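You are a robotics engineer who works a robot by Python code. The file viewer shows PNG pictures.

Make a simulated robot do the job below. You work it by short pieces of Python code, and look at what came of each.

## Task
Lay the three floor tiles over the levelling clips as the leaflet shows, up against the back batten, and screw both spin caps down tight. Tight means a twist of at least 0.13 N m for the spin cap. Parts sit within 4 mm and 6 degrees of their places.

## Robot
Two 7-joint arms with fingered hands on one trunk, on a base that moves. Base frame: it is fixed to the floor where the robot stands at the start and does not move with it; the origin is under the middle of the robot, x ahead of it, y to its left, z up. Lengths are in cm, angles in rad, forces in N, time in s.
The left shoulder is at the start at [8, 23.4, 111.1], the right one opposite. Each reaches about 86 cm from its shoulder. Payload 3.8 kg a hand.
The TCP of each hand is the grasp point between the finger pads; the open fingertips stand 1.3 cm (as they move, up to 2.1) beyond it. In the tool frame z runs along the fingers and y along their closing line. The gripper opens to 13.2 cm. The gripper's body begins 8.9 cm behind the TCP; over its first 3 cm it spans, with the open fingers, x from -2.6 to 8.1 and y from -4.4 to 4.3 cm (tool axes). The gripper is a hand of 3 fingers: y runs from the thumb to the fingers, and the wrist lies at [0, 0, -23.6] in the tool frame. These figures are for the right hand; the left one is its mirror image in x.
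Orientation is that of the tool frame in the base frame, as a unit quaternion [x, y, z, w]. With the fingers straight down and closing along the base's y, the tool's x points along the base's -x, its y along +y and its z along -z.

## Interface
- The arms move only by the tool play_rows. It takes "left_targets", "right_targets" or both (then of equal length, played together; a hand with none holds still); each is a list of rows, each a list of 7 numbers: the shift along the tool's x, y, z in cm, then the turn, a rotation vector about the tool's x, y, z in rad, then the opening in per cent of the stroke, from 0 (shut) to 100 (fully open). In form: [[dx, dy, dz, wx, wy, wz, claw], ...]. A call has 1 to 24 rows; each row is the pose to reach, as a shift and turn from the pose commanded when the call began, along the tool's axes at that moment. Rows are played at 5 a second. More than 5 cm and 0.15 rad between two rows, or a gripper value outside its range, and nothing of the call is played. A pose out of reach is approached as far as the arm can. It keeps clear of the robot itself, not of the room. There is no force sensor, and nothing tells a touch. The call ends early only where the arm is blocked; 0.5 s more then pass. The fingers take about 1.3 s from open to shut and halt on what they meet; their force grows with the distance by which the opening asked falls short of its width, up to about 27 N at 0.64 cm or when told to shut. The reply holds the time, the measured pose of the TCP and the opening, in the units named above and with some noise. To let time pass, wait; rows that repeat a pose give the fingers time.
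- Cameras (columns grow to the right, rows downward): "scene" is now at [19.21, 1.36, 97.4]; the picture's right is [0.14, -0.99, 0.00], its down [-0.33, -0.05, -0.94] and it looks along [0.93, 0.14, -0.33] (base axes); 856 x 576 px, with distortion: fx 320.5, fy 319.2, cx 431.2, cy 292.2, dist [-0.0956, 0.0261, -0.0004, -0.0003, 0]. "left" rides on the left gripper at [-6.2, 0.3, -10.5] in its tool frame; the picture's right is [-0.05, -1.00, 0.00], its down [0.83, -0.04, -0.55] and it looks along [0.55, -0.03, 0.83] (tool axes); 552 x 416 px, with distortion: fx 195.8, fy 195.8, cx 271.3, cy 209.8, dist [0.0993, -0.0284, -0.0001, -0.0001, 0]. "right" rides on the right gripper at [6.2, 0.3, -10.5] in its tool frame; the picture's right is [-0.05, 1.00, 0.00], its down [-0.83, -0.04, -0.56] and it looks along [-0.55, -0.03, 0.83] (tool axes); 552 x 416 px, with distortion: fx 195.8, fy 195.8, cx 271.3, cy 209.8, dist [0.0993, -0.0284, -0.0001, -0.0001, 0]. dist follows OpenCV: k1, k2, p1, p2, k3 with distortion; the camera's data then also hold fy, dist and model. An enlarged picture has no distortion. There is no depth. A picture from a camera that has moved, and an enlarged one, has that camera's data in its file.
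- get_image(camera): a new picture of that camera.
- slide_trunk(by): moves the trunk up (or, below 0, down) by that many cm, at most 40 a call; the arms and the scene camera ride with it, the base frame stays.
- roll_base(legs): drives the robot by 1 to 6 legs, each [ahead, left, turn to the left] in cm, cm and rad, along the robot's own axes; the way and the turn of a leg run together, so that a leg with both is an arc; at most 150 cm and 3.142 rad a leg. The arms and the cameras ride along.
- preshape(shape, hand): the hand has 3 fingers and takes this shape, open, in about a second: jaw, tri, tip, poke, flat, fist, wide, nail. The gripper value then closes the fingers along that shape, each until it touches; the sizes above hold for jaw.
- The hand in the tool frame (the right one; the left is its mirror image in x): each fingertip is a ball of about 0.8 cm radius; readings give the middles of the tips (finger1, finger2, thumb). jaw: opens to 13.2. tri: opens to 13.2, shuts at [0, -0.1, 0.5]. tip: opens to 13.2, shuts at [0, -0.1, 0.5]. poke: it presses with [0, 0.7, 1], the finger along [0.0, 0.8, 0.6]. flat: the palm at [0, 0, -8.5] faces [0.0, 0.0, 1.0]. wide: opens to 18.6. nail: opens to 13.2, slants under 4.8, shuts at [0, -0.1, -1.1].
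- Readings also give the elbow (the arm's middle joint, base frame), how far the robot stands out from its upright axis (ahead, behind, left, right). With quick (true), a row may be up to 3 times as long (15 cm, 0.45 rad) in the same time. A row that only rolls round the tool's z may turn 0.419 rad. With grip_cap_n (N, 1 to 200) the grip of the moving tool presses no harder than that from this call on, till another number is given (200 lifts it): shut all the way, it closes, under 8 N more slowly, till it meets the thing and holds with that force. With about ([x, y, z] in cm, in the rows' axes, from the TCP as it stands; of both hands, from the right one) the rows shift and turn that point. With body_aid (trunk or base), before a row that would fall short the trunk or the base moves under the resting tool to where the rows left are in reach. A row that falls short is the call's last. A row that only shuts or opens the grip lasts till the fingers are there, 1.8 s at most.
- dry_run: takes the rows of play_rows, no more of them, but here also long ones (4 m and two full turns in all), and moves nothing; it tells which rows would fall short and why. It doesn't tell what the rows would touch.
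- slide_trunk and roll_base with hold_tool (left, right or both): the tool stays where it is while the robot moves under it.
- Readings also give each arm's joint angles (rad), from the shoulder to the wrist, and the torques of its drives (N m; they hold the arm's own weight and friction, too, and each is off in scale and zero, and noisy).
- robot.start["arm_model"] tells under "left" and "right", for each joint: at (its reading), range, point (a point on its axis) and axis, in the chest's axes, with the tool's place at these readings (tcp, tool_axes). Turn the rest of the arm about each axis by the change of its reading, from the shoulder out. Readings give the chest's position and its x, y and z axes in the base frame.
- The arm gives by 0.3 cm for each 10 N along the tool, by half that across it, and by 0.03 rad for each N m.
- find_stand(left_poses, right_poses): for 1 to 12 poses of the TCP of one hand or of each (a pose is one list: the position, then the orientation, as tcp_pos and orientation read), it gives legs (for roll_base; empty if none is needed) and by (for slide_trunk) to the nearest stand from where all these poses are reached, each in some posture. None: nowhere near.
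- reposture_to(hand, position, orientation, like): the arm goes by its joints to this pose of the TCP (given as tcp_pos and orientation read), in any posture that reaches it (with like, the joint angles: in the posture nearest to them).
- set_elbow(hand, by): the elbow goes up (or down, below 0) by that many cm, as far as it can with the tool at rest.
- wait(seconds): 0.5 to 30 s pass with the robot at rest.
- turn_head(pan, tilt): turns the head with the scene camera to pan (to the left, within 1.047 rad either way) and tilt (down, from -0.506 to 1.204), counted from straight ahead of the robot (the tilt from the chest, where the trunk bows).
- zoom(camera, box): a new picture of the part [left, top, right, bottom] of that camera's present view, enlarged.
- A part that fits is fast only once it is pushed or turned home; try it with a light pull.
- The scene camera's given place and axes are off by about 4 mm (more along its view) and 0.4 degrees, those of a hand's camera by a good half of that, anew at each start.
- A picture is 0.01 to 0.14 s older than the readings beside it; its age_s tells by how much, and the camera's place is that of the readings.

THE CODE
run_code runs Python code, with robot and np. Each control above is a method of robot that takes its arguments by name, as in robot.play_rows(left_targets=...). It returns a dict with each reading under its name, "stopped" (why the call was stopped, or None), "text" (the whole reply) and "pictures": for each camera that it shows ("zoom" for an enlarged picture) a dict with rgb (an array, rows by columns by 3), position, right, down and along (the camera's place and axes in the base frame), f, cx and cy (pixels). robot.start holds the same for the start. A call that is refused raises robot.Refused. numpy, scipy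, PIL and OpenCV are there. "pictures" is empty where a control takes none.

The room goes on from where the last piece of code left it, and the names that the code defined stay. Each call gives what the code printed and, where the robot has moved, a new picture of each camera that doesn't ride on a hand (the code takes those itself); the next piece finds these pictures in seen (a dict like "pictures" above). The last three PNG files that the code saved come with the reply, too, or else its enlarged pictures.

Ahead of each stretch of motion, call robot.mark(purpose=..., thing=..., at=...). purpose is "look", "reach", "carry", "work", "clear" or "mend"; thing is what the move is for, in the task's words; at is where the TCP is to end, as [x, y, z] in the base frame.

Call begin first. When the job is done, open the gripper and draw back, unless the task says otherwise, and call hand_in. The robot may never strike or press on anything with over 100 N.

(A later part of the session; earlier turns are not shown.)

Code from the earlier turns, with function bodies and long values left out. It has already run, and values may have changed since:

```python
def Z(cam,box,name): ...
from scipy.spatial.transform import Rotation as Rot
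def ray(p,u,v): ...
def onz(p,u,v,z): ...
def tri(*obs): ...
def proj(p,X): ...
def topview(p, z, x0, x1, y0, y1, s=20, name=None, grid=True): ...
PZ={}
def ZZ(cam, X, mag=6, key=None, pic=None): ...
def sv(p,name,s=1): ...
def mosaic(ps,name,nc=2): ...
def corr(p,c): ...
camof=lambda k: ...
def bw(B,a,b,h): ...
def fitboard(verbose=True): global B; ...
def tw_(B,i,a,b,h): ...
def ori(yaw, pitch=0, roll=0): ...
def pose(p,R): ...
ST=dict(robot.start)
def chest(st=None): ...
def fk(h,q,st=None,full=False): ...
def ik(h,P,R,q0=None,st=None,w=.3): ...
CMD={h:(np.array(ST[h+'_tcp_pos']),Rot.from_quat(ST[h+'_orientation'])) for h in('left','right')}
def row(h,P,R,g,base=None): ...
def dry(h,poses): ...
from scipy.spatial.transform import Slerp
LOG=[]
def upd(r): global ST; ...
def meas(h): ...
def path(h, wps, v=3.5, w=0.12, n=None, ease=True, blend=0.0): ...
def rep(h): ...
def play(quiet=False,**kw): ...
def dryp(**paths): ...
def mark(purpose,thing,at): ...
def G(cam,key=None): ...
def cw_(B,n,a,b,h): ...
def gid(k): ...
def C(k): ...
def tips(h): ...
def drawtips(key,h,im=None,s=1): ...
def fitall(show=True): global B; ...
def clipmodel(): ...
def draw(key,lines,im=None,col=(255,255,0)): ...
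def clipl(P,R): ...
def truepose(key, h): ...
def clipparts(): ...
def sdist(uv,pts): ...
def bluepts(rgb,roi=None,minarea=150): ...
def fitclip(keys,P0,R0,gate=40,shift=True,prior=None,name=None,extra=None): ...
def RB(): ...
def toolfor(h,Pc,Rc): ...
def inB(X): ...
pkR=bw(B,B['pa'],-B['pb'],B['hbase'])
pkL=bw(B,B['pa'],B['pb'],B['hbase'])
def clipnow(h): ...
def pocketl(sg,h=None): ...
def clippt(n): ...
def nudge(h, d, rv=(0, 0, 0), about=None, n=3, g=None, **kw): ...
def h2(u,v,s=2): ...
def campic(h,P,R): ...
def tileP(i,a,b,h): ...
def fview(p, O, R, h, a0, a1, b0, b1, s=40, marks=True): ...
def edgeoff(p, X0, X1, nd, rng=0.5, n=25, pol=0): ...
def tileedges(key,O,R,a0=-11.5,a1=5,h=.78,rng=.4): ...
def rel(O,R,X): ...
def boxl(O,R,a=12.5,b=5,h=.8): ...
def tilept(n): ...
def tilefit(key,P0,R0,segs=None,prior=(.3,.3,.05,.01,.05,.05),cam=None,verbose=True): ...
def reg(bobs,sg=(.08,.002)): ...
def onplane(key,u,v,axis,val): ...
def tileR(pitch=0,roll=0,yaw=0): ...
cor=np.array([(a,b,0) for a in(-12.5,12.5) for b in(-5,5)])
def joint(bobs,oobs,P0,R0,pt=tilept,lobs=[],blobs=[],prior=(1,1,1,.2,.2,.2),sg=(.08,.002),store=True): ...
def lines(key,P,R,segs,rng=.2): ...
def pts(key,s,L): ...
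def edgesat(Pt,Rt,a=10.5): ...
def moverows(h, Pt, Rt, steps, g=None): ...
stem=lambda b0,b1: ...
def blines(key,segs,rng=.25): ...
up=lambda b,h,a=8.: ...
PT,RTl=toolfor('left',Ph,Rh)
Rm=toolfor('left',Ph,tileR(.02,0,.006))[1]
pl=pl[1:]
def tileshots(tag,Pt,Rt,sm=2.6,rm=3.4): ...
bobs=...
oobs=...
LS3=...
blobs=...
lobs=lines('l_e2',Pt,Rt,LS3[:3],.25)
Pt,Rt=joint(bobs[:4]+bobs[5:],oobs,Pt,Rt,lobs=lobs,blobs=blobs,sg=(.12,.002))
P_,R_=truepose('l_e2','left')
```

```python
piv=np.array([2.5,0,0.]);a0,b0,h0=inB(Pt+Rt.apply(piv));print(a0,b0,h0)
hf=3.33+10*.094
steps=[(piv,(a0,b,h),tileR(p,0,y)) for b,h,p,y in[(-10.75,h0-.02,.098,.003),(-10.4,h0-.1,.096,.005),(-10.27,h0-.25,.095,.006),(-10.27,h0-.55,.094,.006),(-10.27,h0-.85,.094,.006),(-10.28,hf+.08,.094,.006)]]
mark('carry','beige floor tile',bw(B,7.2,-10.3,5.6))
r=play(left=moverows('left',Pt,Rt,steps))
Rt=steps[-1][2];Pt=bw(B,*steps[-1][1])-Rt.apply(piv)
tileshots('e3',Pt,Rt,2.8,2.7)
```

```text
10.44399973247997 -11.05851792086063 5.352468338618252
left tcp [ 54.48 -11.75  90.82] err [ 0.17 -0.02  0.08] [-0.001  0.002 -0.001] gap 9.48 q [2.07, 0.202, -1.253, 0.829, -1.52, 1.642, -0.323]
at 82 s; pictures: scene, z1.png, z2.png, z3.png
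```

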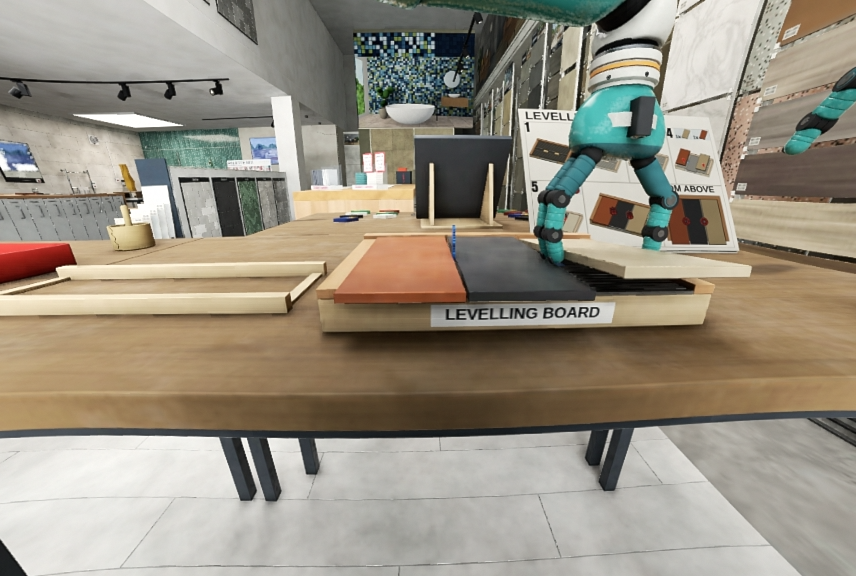

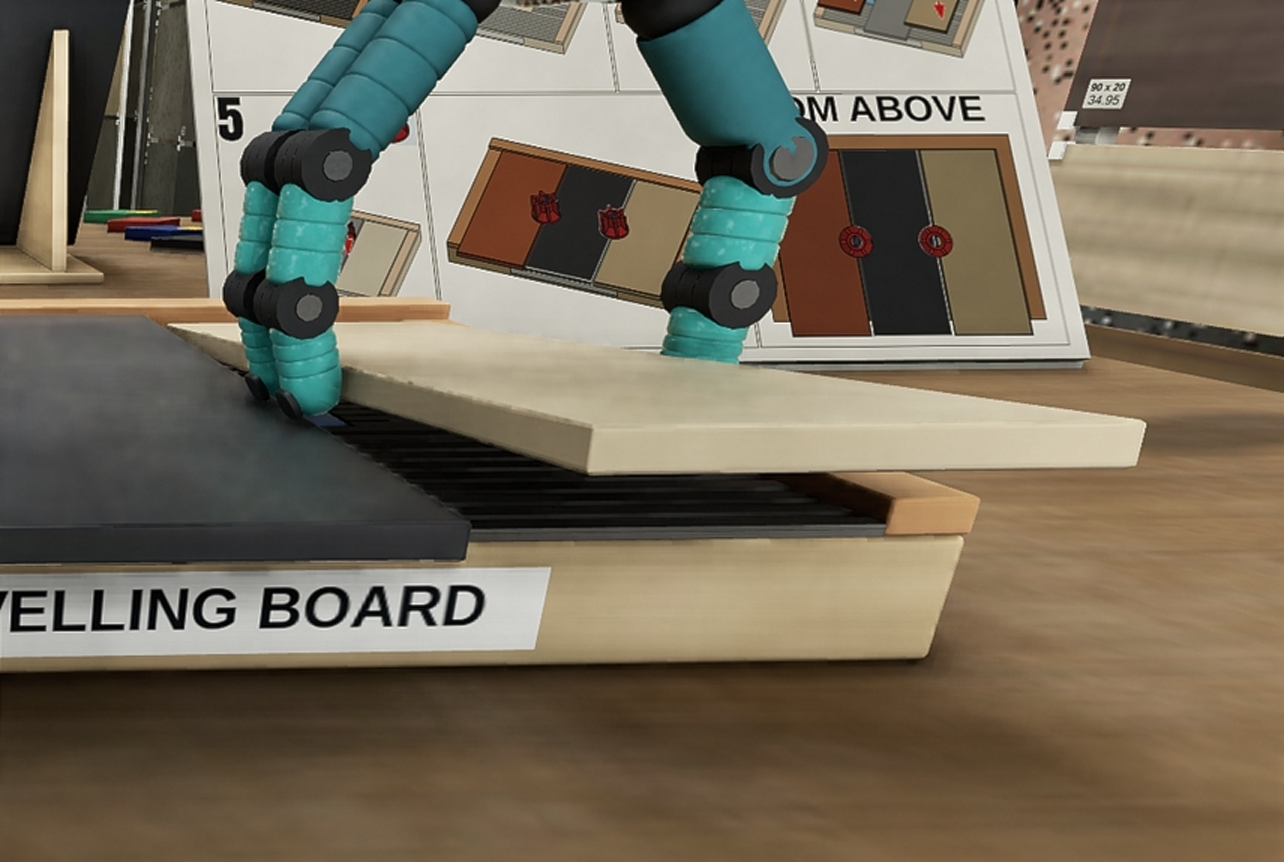

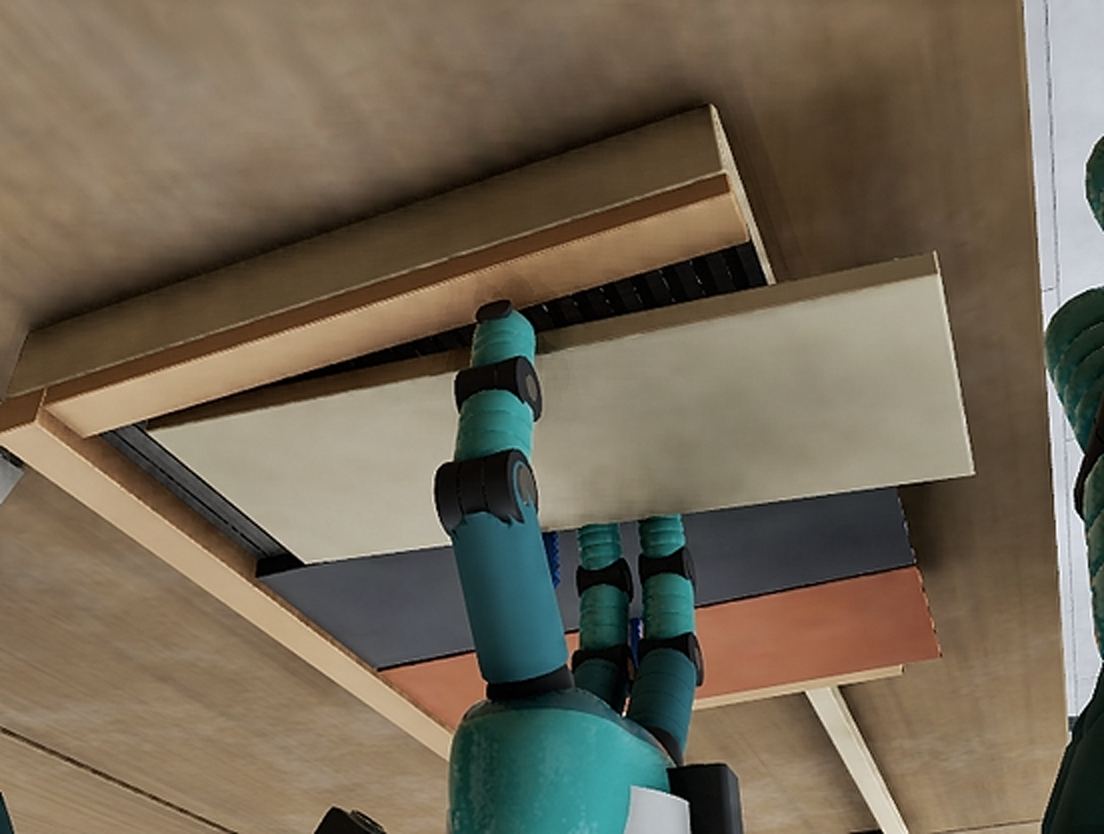

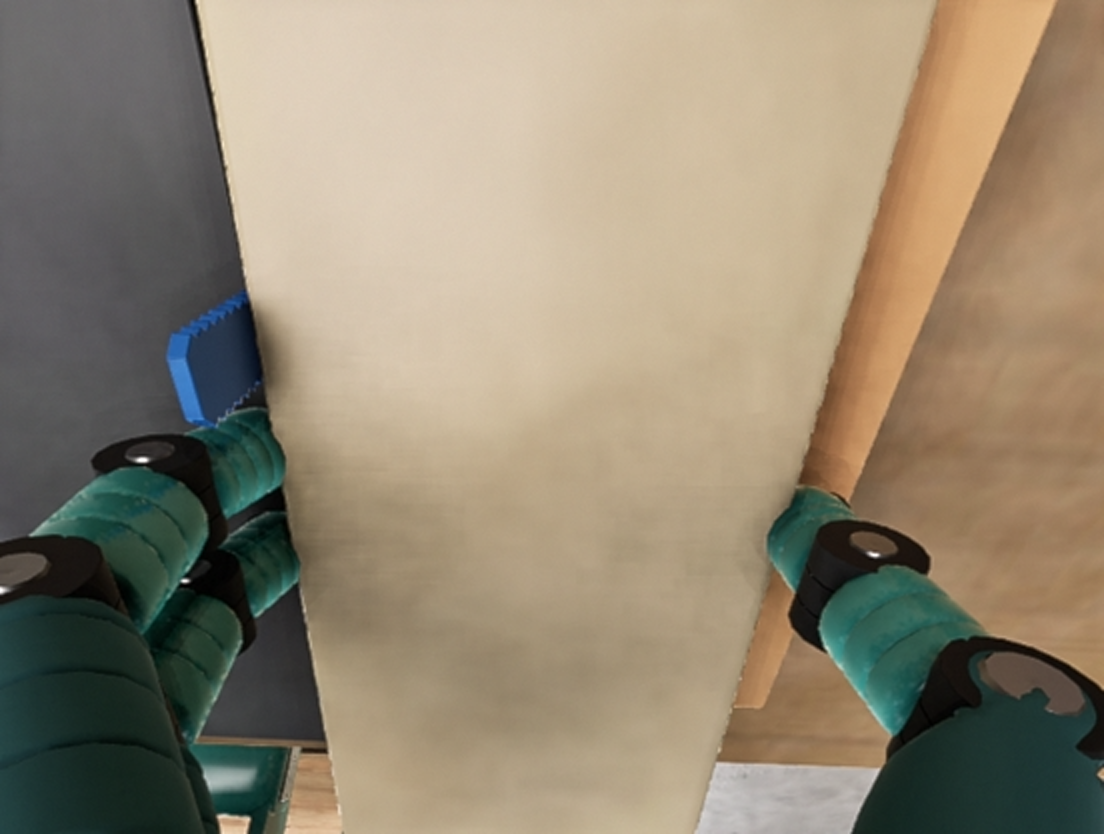

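```python
bobs=pts('s_e3',1.5,[('Rto',980,497),('Rti',891,498),('Rbi',885,535),('Rbot',926,659),('BRf',450,305)])+pts('r_e3',2,[('Rto',731,190),('Rti',749,240),('Rbot',711,103),('BRs',84,438),('BRf',36,420)])+pts('l_e3',2,[('Rto',762,708)])
oobs=pts('s_e3',1.5,[('FLt',593,426),('FLb',587,474),('FRt',1146,420),('FRb',1136,466),('BLt',166,324)])+pts('r_e3',2,[('BRt',145,430),('FRb',934,251),('FRt',939,274),('FLt',975,474),('BLt',303,563)])
Pt,Rt=joint(bobs,oobs,Pt,Rt,sg=(.12,.002))
blobs=blines('l_e3',[((9,-B['wo'],B['hs']-.05),(14.5,-B['wo'],B['hs']-.05),(0,1,0))],.35)
lobs=lines('l_e3',Pt,Rt,LS3[:3],.25)
Pt,Rt=joint(bobs,oobs,Pt,Rt,lobs=lobs,blobs=blobs,sg=(.12,.002))
print(edgesat(Pt,Rt),edgesat(Pt,Rt,0));print(inB(Pt+Rt.apply(cor)).round(2))
a=ZZ('left',bw(B,10.5,-5.2,6.8),6,'l_e3s');sv(draw('l_e3s',stem(-5.05,-5.31)+boxl(Pt,Rt)[1:]),'z1.png',1.5)
b=ZZ('scene',bw(B,8,-5,5),6,'s_e3z');sv(b,'z2.png')
```

```text
[(('s_e3', 'Rbi'), [-2.0, 0.7])]
in board [  7.944 -10.258   4.744] ypr [ 0.0016  0.1011 -0.0011] sd [0.04  0.036 0.035 0.003 0.003 0.002] gc [0.019, 0.156, -0.04, -0.001, 0.0, 0.0, 0.117, 0.03, -0.027, -0.0, 0.001, -0.001, -0.017, -0.012, 0.028, -0.0, 0.001, 0.001]
l_e3 (9, -17.345736035624256, 3.89611872421827) (14.5, -17.345736035624256, 3.89611872421827) [0.015 0.031] 0.004
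l_e3 (-8, 5, 0.78) (-4, 5, 0.78) [0.031 0.047] 0.005
l_e3 (3.7, 5, 0.78) (6.5, 5, 0.78) [0.052 0.068] 0.003
l_e3 (-8, -5, 0.78) (-3, -5, 0.78) [-0.025  0.066] 0.018
[(('s_e3', 'Rbi'), [-2.0, 0.7])]
in board [  7.94  -10.247   4.745] ypr [ 0.0024  0.1012 -0.0009] sd [0.036 0.029 0.034 0.003 0.003 0.002] gc [0.051, 0.159, -0.016, -0.001, -0.0, 0.001, 0.117, 0.03, -0.026, -0.0, 0.001, -0.001, -0.013, -0.012, 0.024, -0.0, 0.001, 0.001]
{'Lb': [-5.241, 4.48], 'Lt': [-5.24, 5.284], 'Rb': [-15.241, 4.491], 'Rt': [-15.24, 5.295]} {'Lb': [-5.266, 5.546], 'Lt': [-5.265, 6.35], 'Rb': [-15.266, 5.557], 'Rt': [-15.265, 6.361]}
[[ -4.48 -15.28   6.01]
 [ -4.51  -5.28   6.  ]
 [ 20.39 -15.22   3.49]
 [ 20.36  -5.22   3.48]]
at 82 s; pictures: z1.png, z2.png
```

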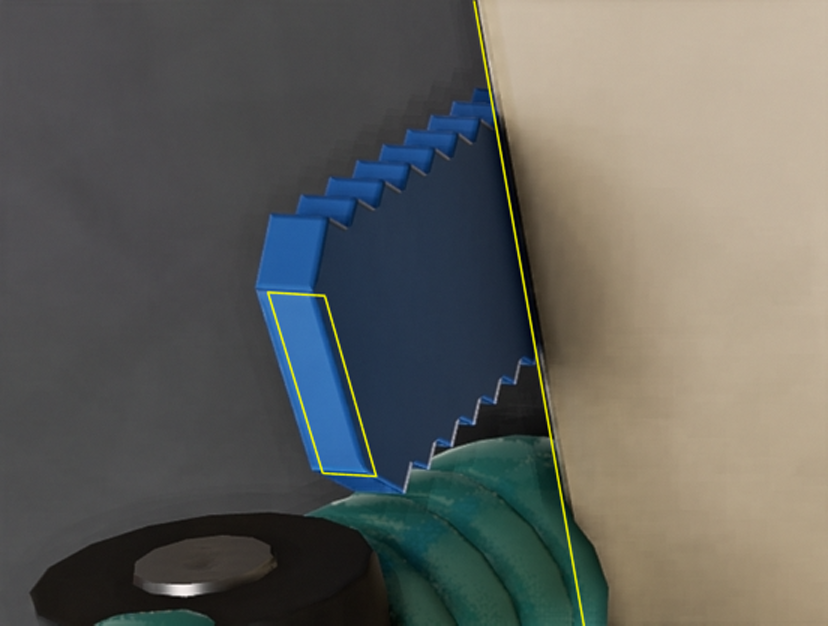

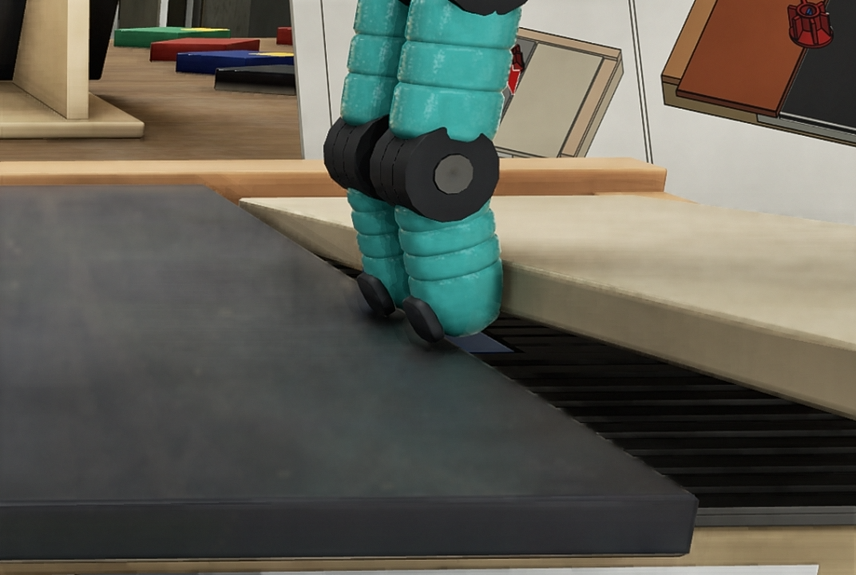

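```python
P,R=CMD['left'];P1=P+RB().apply([0,-.03,-.19])
r=play(left=[(P1,R,g) for g in(60,60,67,70,73,78,84)])
Rt=RB();Pt=bw(B,8.0,-10.3,B['hbed'])
tileshots('e4',Pt,Rt,2.8,2.7)
```

```text
left tcp [ 54.3  -11.73  90.58] err [-0.02  0.03  0.03] [0.003 0.    0.005] gap 11.32 q [2.068, 0.201, -1.258, 0.829, -1.524, 1.641, -0.314]
at 84 s; pictures: scene, z1.png, z2.png, z3.png
```

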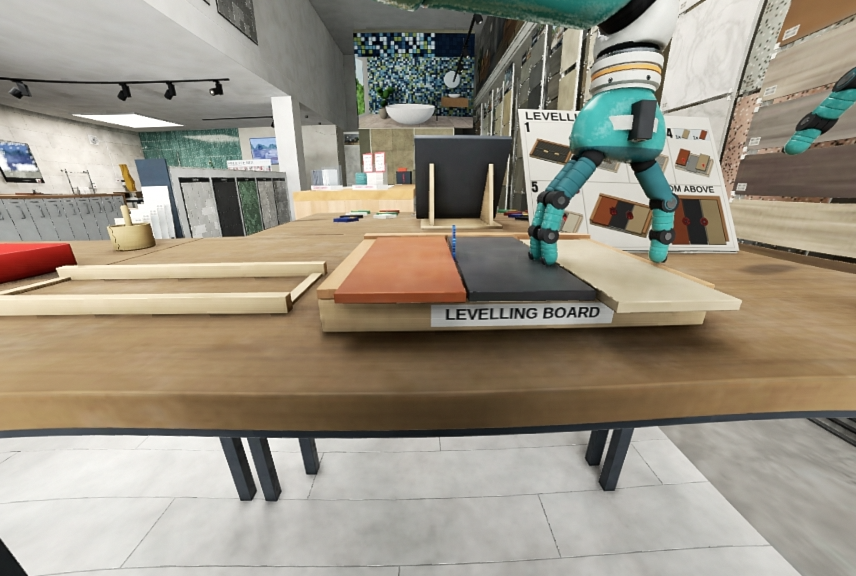

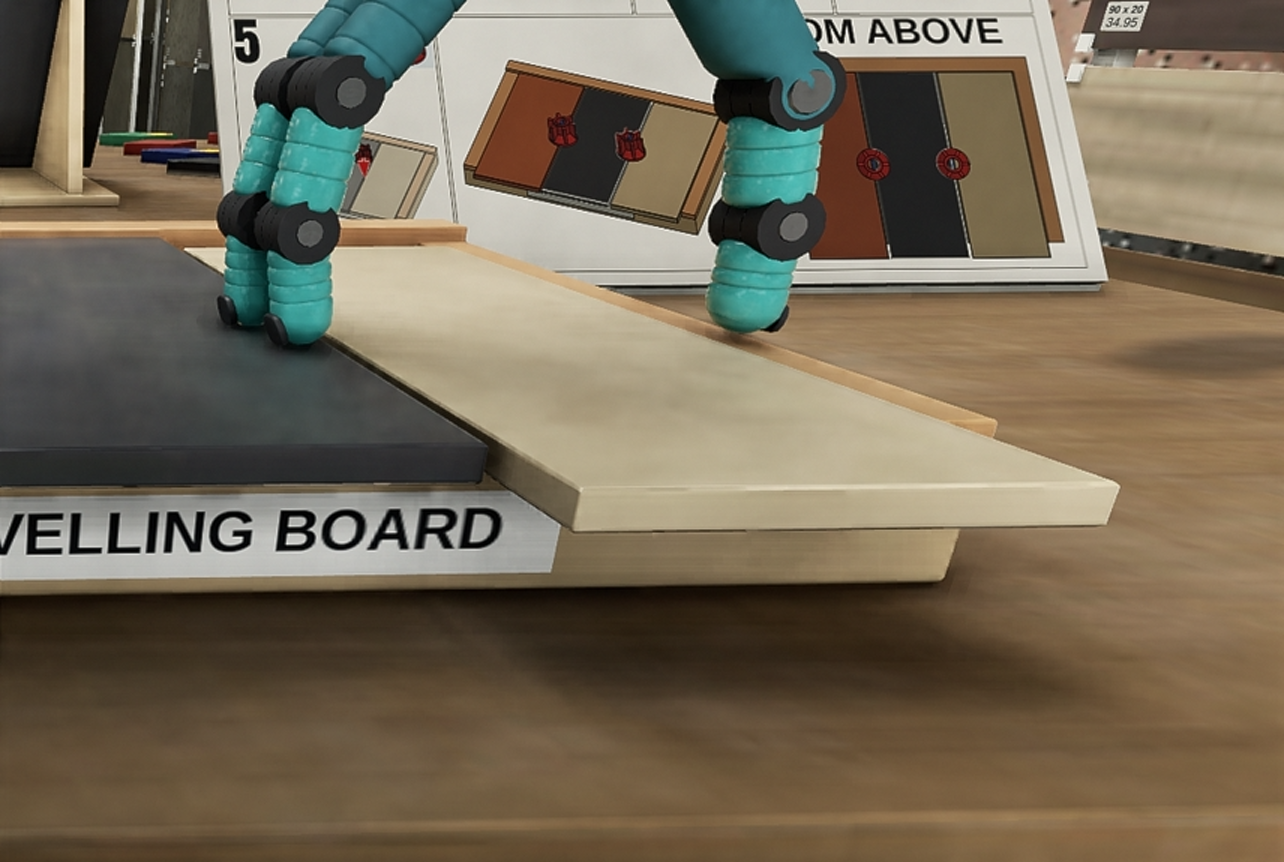

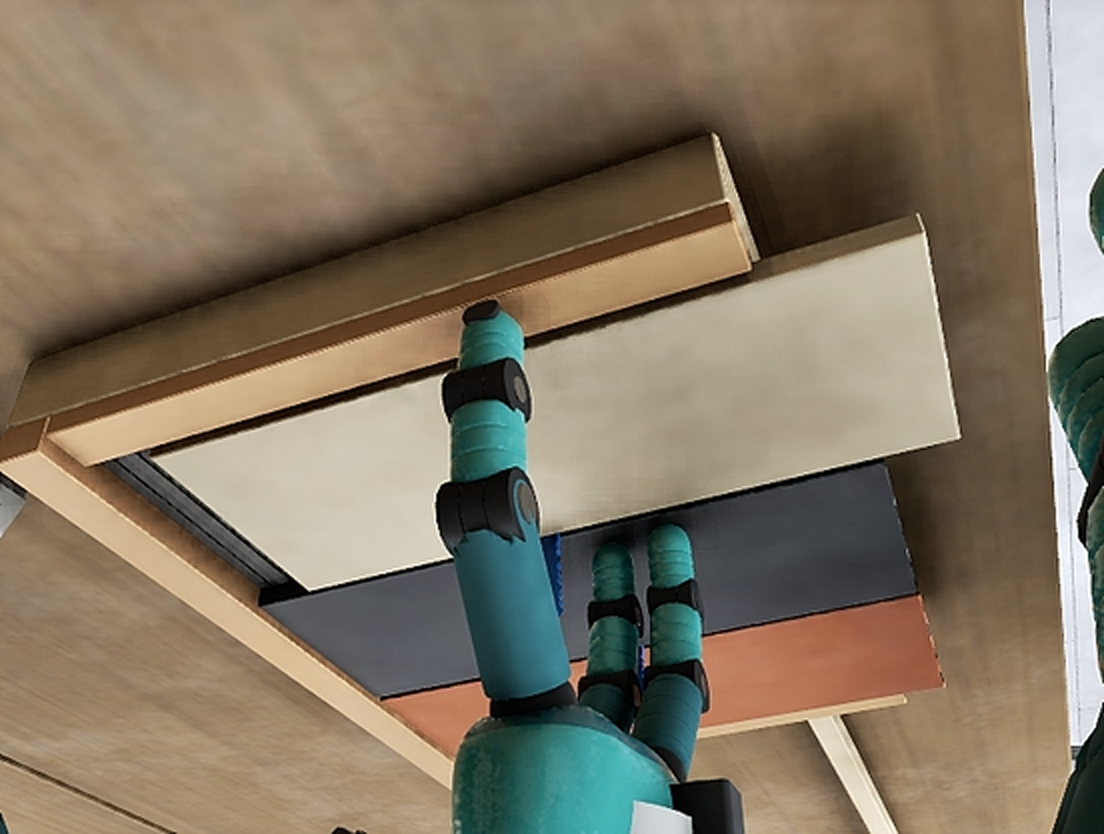

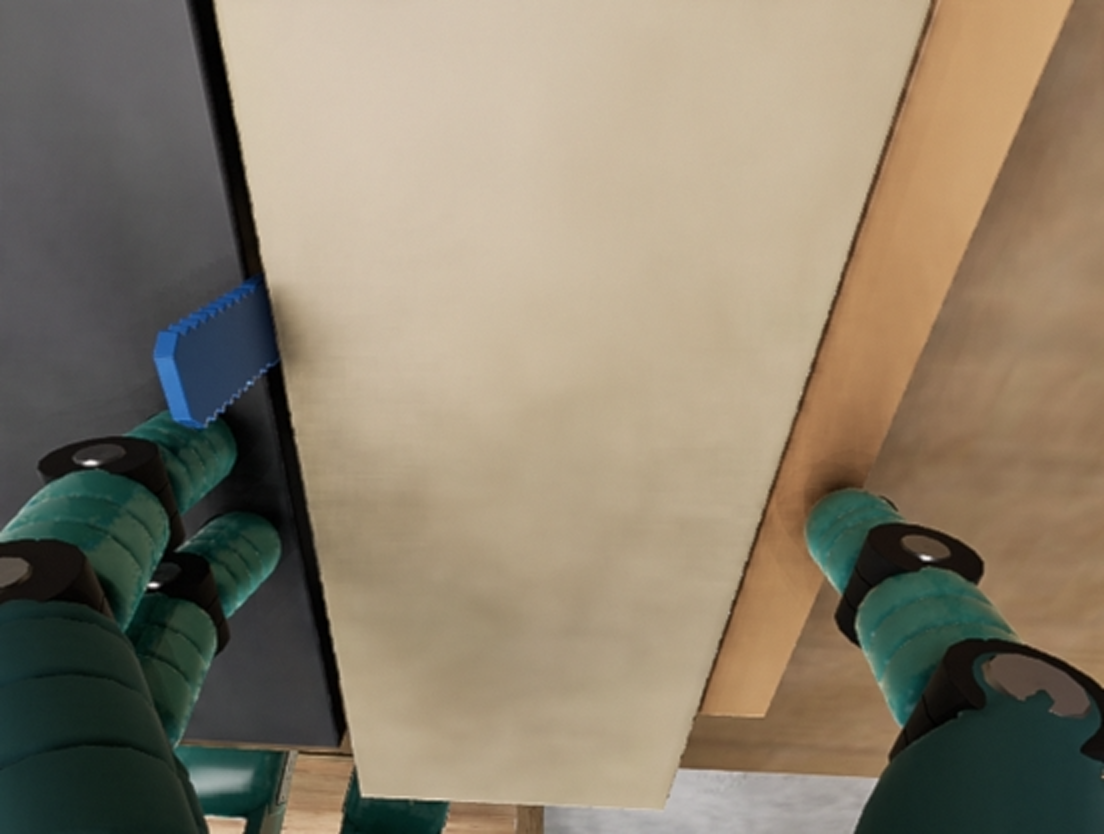

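```python
Rq=ori(B['yaw']+.22,-.05)
th=lambda a,h=3.8,b=-10.25:bw(B,a,b,h)-Rq.apply([0,-6.35,.45])
P=CMD['left'][0]
pl=path('left',[(P+RB().apply([-1.1,0,.8]),CMD['left'][1],84),(th(-6.0,5.9),Rq,84),(th(-6.5,3.85),Rq,84),(th(-5.9),Rq,84)],v=2.5,blend=.3)
print([inB(p+R.apply([0,-6.35,.45])).round(1).tolist() for p,R,g in pl]);print(dryp(left=pl+[(th(-2.72),Rq,84)])[:200])
mark('reach','beige floor tile',th(-5.9))
r=play(left=pl)
mark('work','beige floor tile',th(-2.72))
r=play(left=[(th(a),Rq,84) for a in(-5.35,-4.7,-4.0,-3.4,-2.95,-2.73)])
c=ZZ('right',bw(B,17,-6,4),3.6,'r_e5');sv(c,'z1.png',2)
p=robot.zoom(camera='left',box=[150,0,552,303])['pictures']['zoom'];PZ['l_e5']=p
sv(p,'z2.png',2)
```

```text
[[6.7, -16.6, 5.5], [5.3, -16.2, 5.9], [3.4, -15.2, 5.9], [1.4, -14.2, 5.9], [-0.5, -13.2, 5.9], [-2.4, -12.2, 5.9], [-4.3, -11.1, 5.9], [-6.0, -10.3, 5.5], [-6.3, -10.2, 4.0], [-5.9, -10.3, 3.8]]
every row is in reach
left fingertips at the last pose, as now bent (base frame): [[40.8, -1.0, 88.7], [38.7, -2.2, 88.6], [44.7, -13.7, 88.7]]
left tcp [39.12 -8.21 89.21] err [ 0.14 -0.08  0.  ] [-0.004  0.     0.001] gap 11.19 q [2.018, 0.457, -1.3, 1.768, -1.559, 1.587, 0.569]
left tcp [42.13 -7.72 89.1 ] err [ 0.03 -0.13 -0.11] [-0.004  0.002 -0.002] gap 11.14 q [2.011, 0.475, -1.3, 1.684, -1.562, 1.587, 0.463]
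at 88 s; pictures: scene, z1.png, z2.png
```

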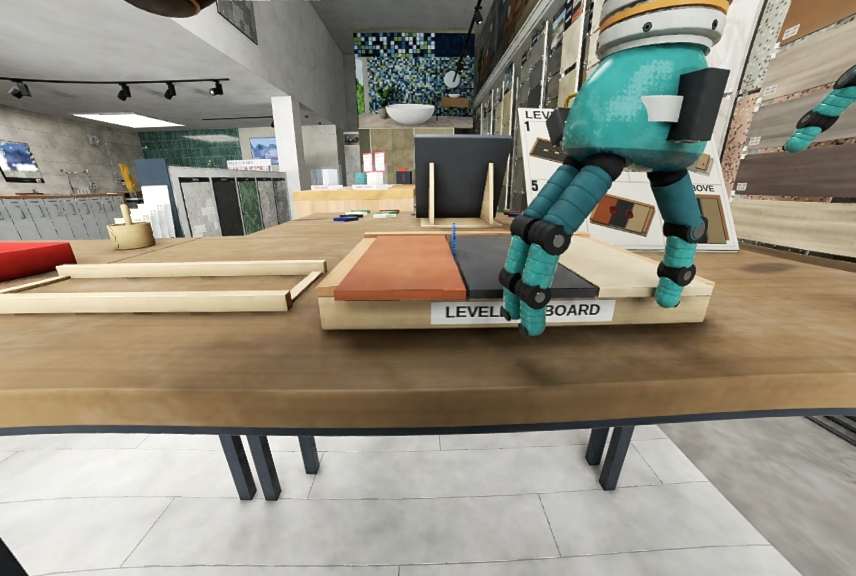

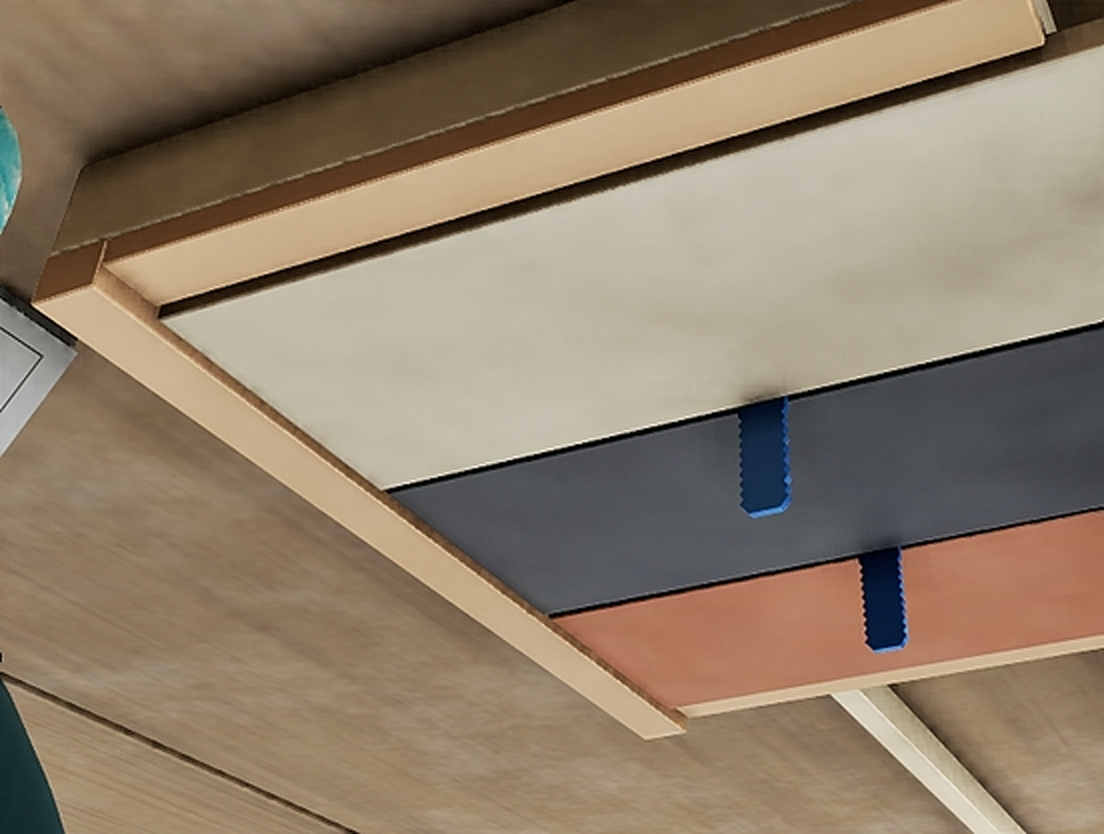

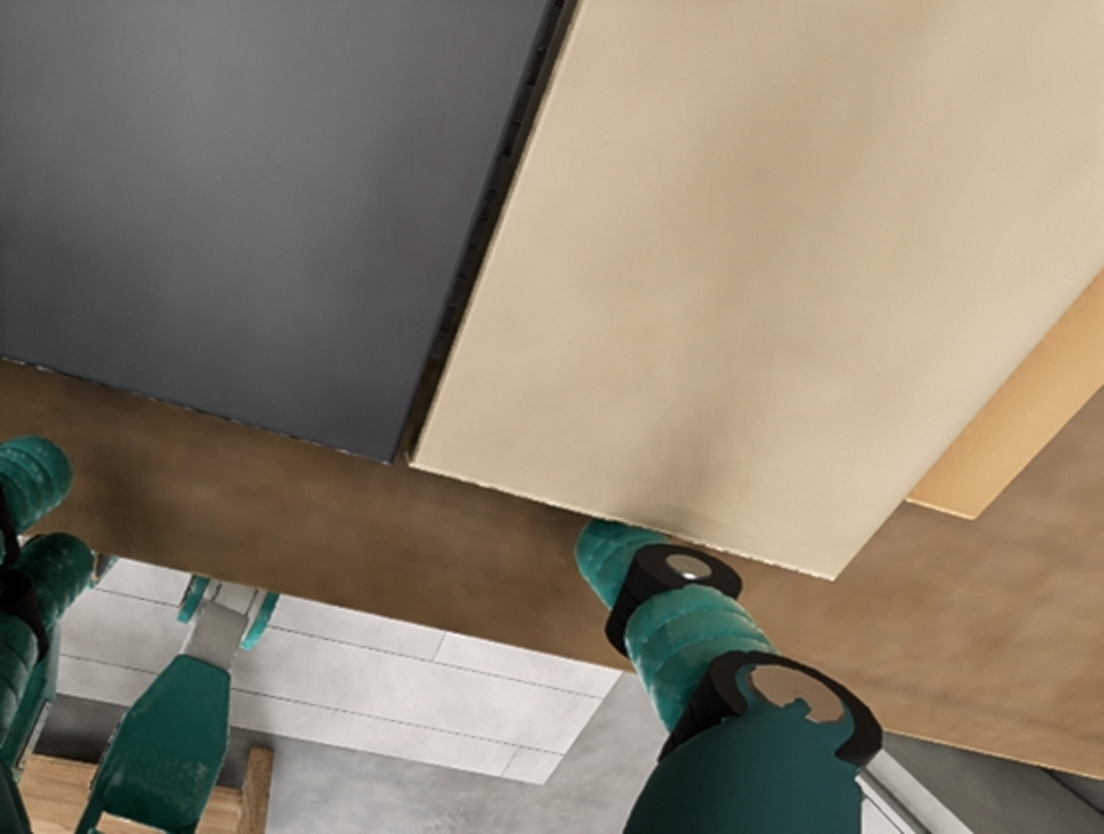

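```python
tq=np.array([l['right_joint torques'] for l in LOG[-30:] if 'right_joint torques' in l]);print('torque at rest',tq.mean(0).round(3),tq.std(0).round(3))
qs=np.array([l['right_joint angles'] for l in LOG[-30:] if 'right_joint angles' in l]);print(qs.std(0).round(4))
K1=np.array([50.6,-42.1,B['z']]);K2=np.array([58.7,-51.05,B['z']])
WL=np.array([51.5,24.,96.5]);RWL=ori(1.57+.17,.45)
q=campic('left',WL,RWL);print(q['position'],proj(q,[pkL+[0,0,1],pkL+[0,0,9],pkR+[0,0,1],pkR+[0,0,9]]).round(),ik('left',WL,RWL))
Rk=ori(.693);HK=K1+[0,0,7.2]
print(ik('right',HK,Rk),ik('right',pkL+[0,0,7.5],ori(2.4)),ik('right',pkL+[0,0,4],ori(2.4)))
S=Slerp([0,1],Rot.concatenate([Rq,RWL]))
pl=path('left',[(CMD['left'][0]+RB().apply([-1,.2,1]),Rq,84),(bw(B,-3,2,9.5),S(.15),90),(WL+[-3,-7,.5],S(.8),100),(WL,RWL,100)],v=3.6,w=.125,blend=.5)
pr=path('right',[(HK+[0,1,2.5],Rk,52),(HK,Rk,48)],n=len(pl),blend=.6)
print(len(pl),dryp(left=pl,right=pr)[:100])
print([inB(p).round(1).tolist() for p,R,g in pl])
```

```text
torque at rest [ 9.896  4.797  6.046 -1.522  0.379  0.051  0.092] [0.226 0.231 0.127 0.138 0.023 0.03  0.021]
[0.0052 0.0017 0.0071 0.0007 0.0017 0.0034 0.0018]
[ 49.69498274  33.85311921 103.21136011] [[265. 228.]
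 [263. 278.]
 [264. 249.]
 [263. 289.]] (array([ 1.76,  1.52, -1.19,  1.78, -1.08,  1.26,  0.81]), 0.01)
(array([ 1.68,  1.61, -1.21,  1.63,  1.75, -1.54, -1.83]), 0.0) (array([ 2.11,  0.5 , -1.3 ,  1.18,  1.71, -1.65, -2.83]), 0.01) (array([ 2.06,  0.5 , -1.32,  1.2 ,  1.67, -1.6 , -2.82]), 0.01)
16 every row is in reach
left fingertips at the last pose, as now bent (base frame): [[45.1, 23.7, 95.5
[[-4.5, -4.0, 4.6], [-4.7, -3.2, 5.6], [-4.2, -1.2, 7.2], [-3.2, 1.4, 9.0], [-2.1, 3.7, 9.8], [-0.9, 5.9, 10.1], [0.3, 8.1, 10.4], [1.6, 10.3, 10.7], [2.8, 12.5, 11.1], [4.0, 14.7, 11.4], [5.2, 16.9, 11.7], [6.4, 19.1, 12.0], [8.1, 21.7, 11.8], [9.4, 23.8, 11.7], [10.3, 25.0, 11.6], [10.5, 25.5, 11.5]]
at 88 s; pictures: scene
```

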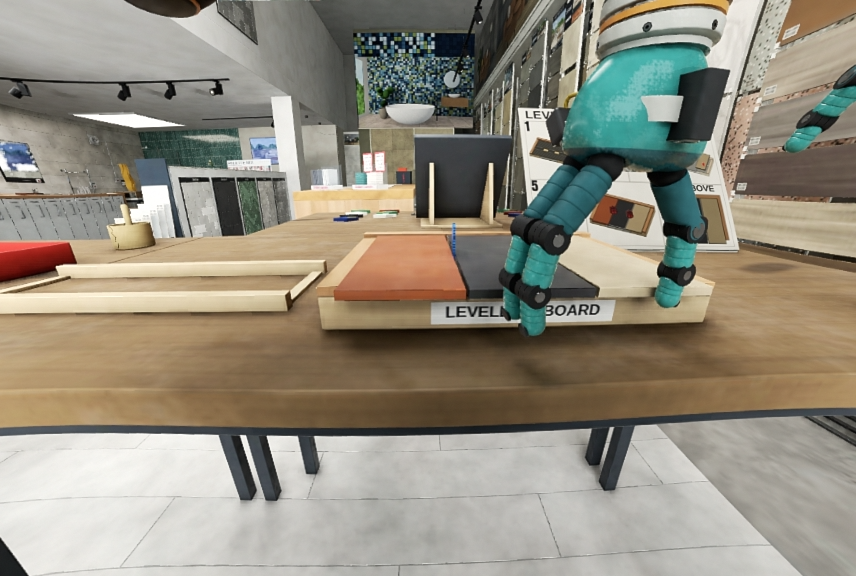

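```python
mark('reach','spin cap',HK)
r=play(left=pl,right=pr)
a=G('right','r_k0');b=ZZ('right',K1+[0,0,2],3.6,'r_k1')
I=Rot.identity()
mosaic([fview(C('r_k1'),K1,I,3.5,-3.5,3.5,-3.5,3.5,80),fview(C('r_k1'),K1,I,.3,-3.5,3.5,-3.5,3.5,80)],'z2.png')
mosaic([a,b],'z1.png')
c=ZZ('left',(pkL+pkR)/2+[0,0,2],3,'l_v0');sv(c,'z3.png',2)
```

```text
left tcp [51.48 23.85 96.42] err [-0.02 -0.15 -0.08] [-0.001 -0.006  0.002] gap 13.05 q [1.609, 1.491, -0.981, 1.777, -1.14, 1.325, 0.843]
right tcp [ 50.57 -42.05  92.15] err [-0.03  0.05 -0.01] [-0.003  0.001  0.001] gap 6.18 q [1.658, 1.604, -1.182, 1.634, 1.744, -1.548, -1.826]
z2.png cell 560 560
z1.png cell 552 417
at 92 s; pictures: scene, z2.png, z1.png, z3.png
```

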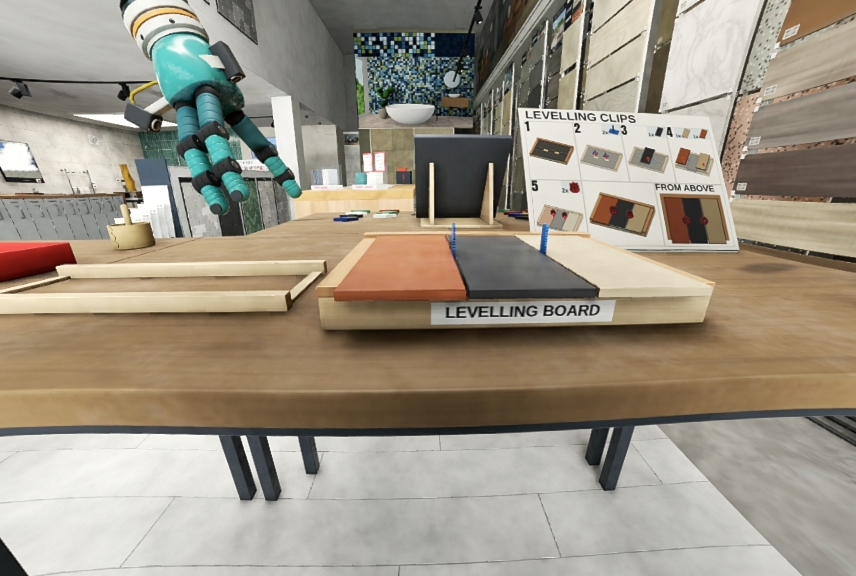

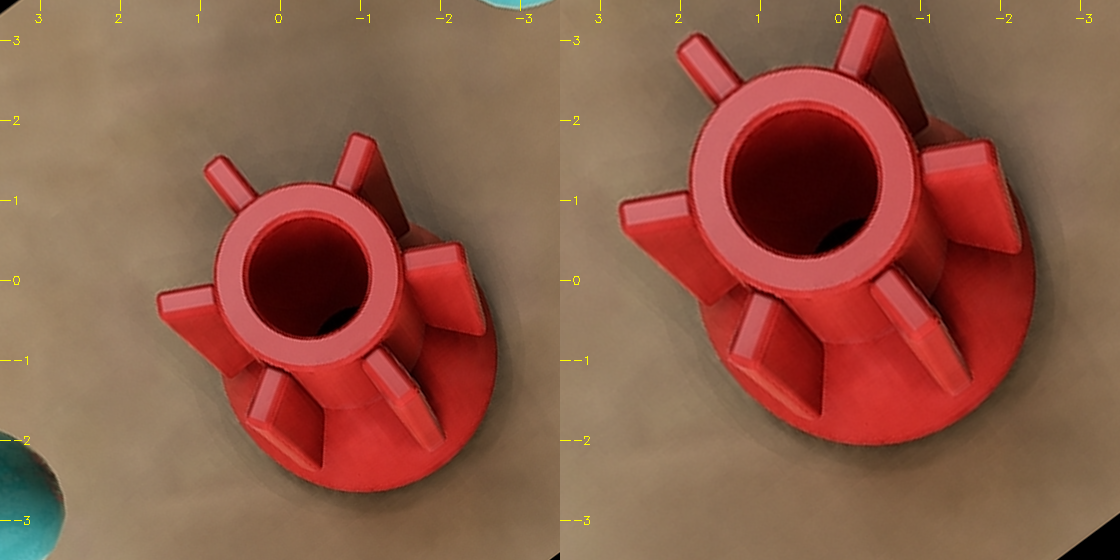

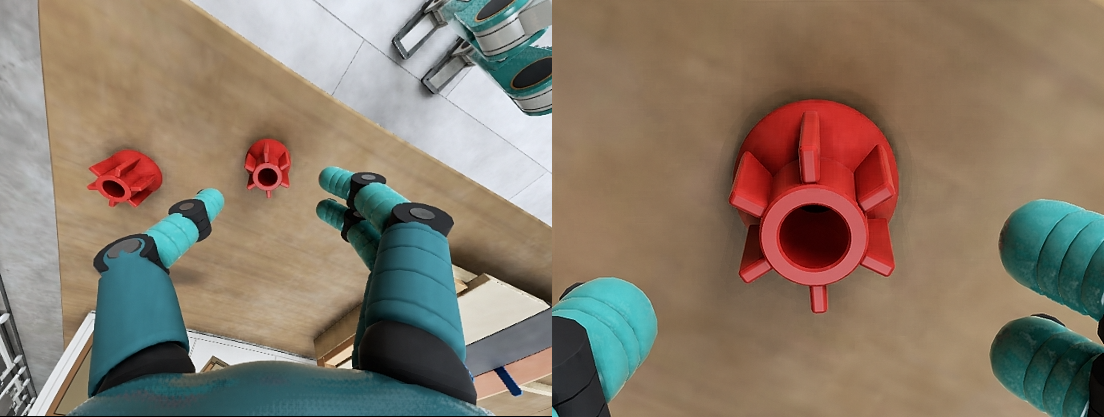

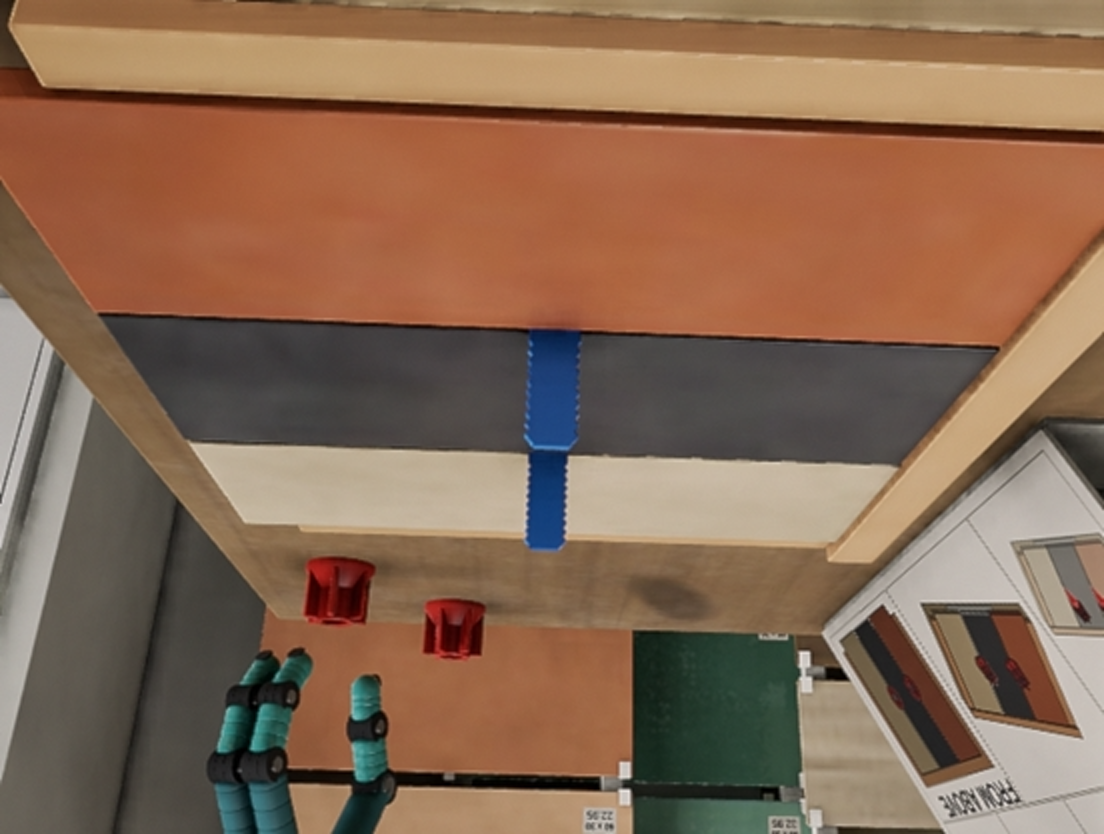

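```python
K1=np.array([50.65,-42.42,B['z']])
gk=K1+[0,0,2.8]
mark('reach','spin cap',gk)
r=play(right=path('right',[(gk+[0,0,.5],Rk,42),(gk,Rk,41)],n=5)+[(gk,Rk,41),(gk,Rk,10)],grip_cap_n=14)
print(ST['right_fingertips'])
b=ZZ('right',K1+[0,0,2.5],3,'r_k2')
mark('carry','spin cap',pkR+[0,0,7.6])
r=play(right=[(gk+[0,0,z],Rk,10) for z in(.3,1.0,2.2,3.6,4.6)])
P,R=meas('right')
c=ZZ('right',P,3,'r_k3');d=ZZ('left',P+[0,0,-1],6,'l_k3')
mosaic([b,c,d],'z1.png',3)
sv(fview(C('r_k3'),P,ori(0)*Rot.from_euler('x',np.pi)*Rot.from_euler('z',np.pi+.693),.7,-3.5,3.5,-3.5,3.5,80),'z2.png')
```

```text
right tcp [ 50.58 -42.34  87.81] err [-0.07  0.08  0.05] [-0.003  0.001  0.001] gap 2.7 q [1.576, 1.585, -1.201, 1.639, 1.709, -1.45, -1.827]
[[1.21, 2.07, 0.45], [-1.18, 2.1, 0.52], [0.05, -1.95, 0.3]]
right tcp [ 50.68 -42.4   92.39] err [0.03 0.02 0.03] [-0.003  0.001  0.001] gap 2.67 q [1.649, 1.6, -1.18, 1.62, 1.744, -1.548, -1.84]
z1.png cell 552 417
at 96 s; pictures: scene, z1.png, z2.png
```

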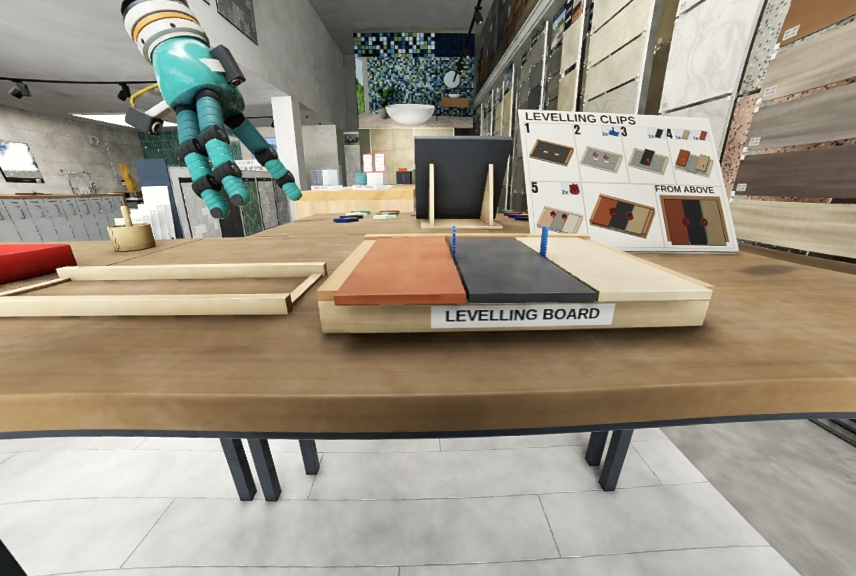

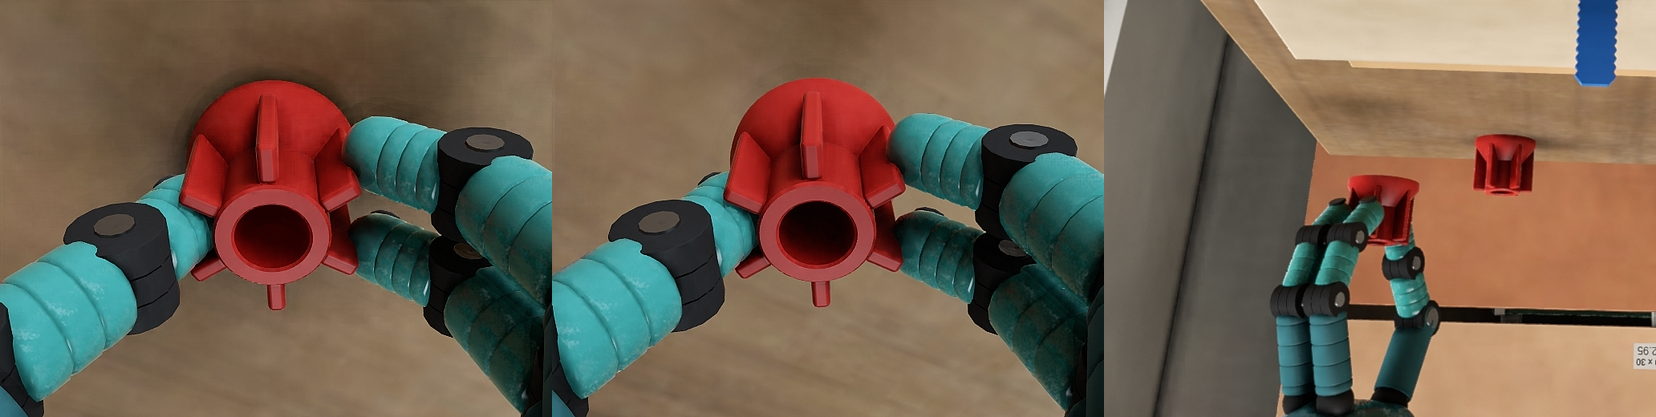

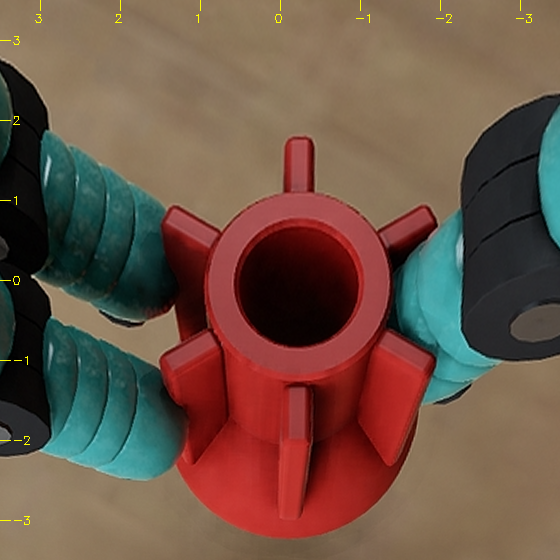

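```python
CAPT=np.array([.09,-.24,2.82])   # middle of the cap's underside in the tool frame
sR=bw(B,10.55,-5.16,7.55)
for y in(2.0,2.2,2.3,2.4): print(y,ik('right',sR+[0,0,2.8],ori(y))[0],ik('right',sR+[0,0,-.6],ori(y))[0])
yaw0=2.2
Rs=ori(yaw0);Ps=sR+[0,0,.7]-Rs.apply(CAPT)
S=Slerp([0,1],Rot.concatenate([Rk,Rs]))
pr=path('right',[(CMD['right'][0]+[.5,5,3.5],S(.12),10),(Ps+[-.7,-5,1.2],S(.88),10),(Ps,Rs,10)],v=3.4,w=.125,blend=.8)
print(len(pr),dryp(right=pr)[:80],[inB(p+R.apply(CAPT)).round(1).tolist() for p,R,g in pr])
a=ZZ('scene',(pkL+pkR)/2+[0,0,3],6,'s_v1');c=ZZ('left',(pkL+pkR)/2+[0,0,3],6,'l_v1')
sv(a,'z1.png',1.5);sv(c,'z2.png',2)
```

```text
2.0 [ 2.    0.74 -1.24  1.33  1.67 -1.68 -2.53] [ 1.95  0.74 -1.26  1.35  1.64 -1.63 -2.52]
2.2 [ 2.    0.74 -1.23  1.33  1.67 -1.68 -2.73] [ 1.95  0.74 -1.26  1.35  1.63 -1.63 -2.72]
2.3 [ 2.    0.74 -1.23  1.33  1.67 -1.68 -2.83] [ 1.95  0.74 -1.26  1.35  1.63 -1.63 -2.82]
2.4 [ 2.    0.74 -1.23  1.33  1.66 -1.69 -2.93] [ 1.95  0.74 -1.26  1.35  1.63 -1.63 -2.92]
16 every row is in reach
right fingertips at the last pose, as now bent (base frame [[-1.5, -39.7, 4.9], [-1.2, -38.4, 5.8], [-0.6, -36.4, 7.1], [0.3, -33.8, 8.1], [1.3, -31.1, 8.3], [2.3, -28.4, 8.5], [3.3, -25.7, 8.6], [4.3, -23.0, 8.7], [5.3, -20.3, 8.9], [6.2, -17.6, 9.0], [7.2, -15.0, 9.2], [8.2, -12.3, 9.3], [9.2, -9.5, 9.2], [9.9, -7.1, 8.7], [10.4, -5.6, 8.4], [10.6, -5.2, 8.3]]
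at 96 s; pictures: scene, z1.png, z2.png
```

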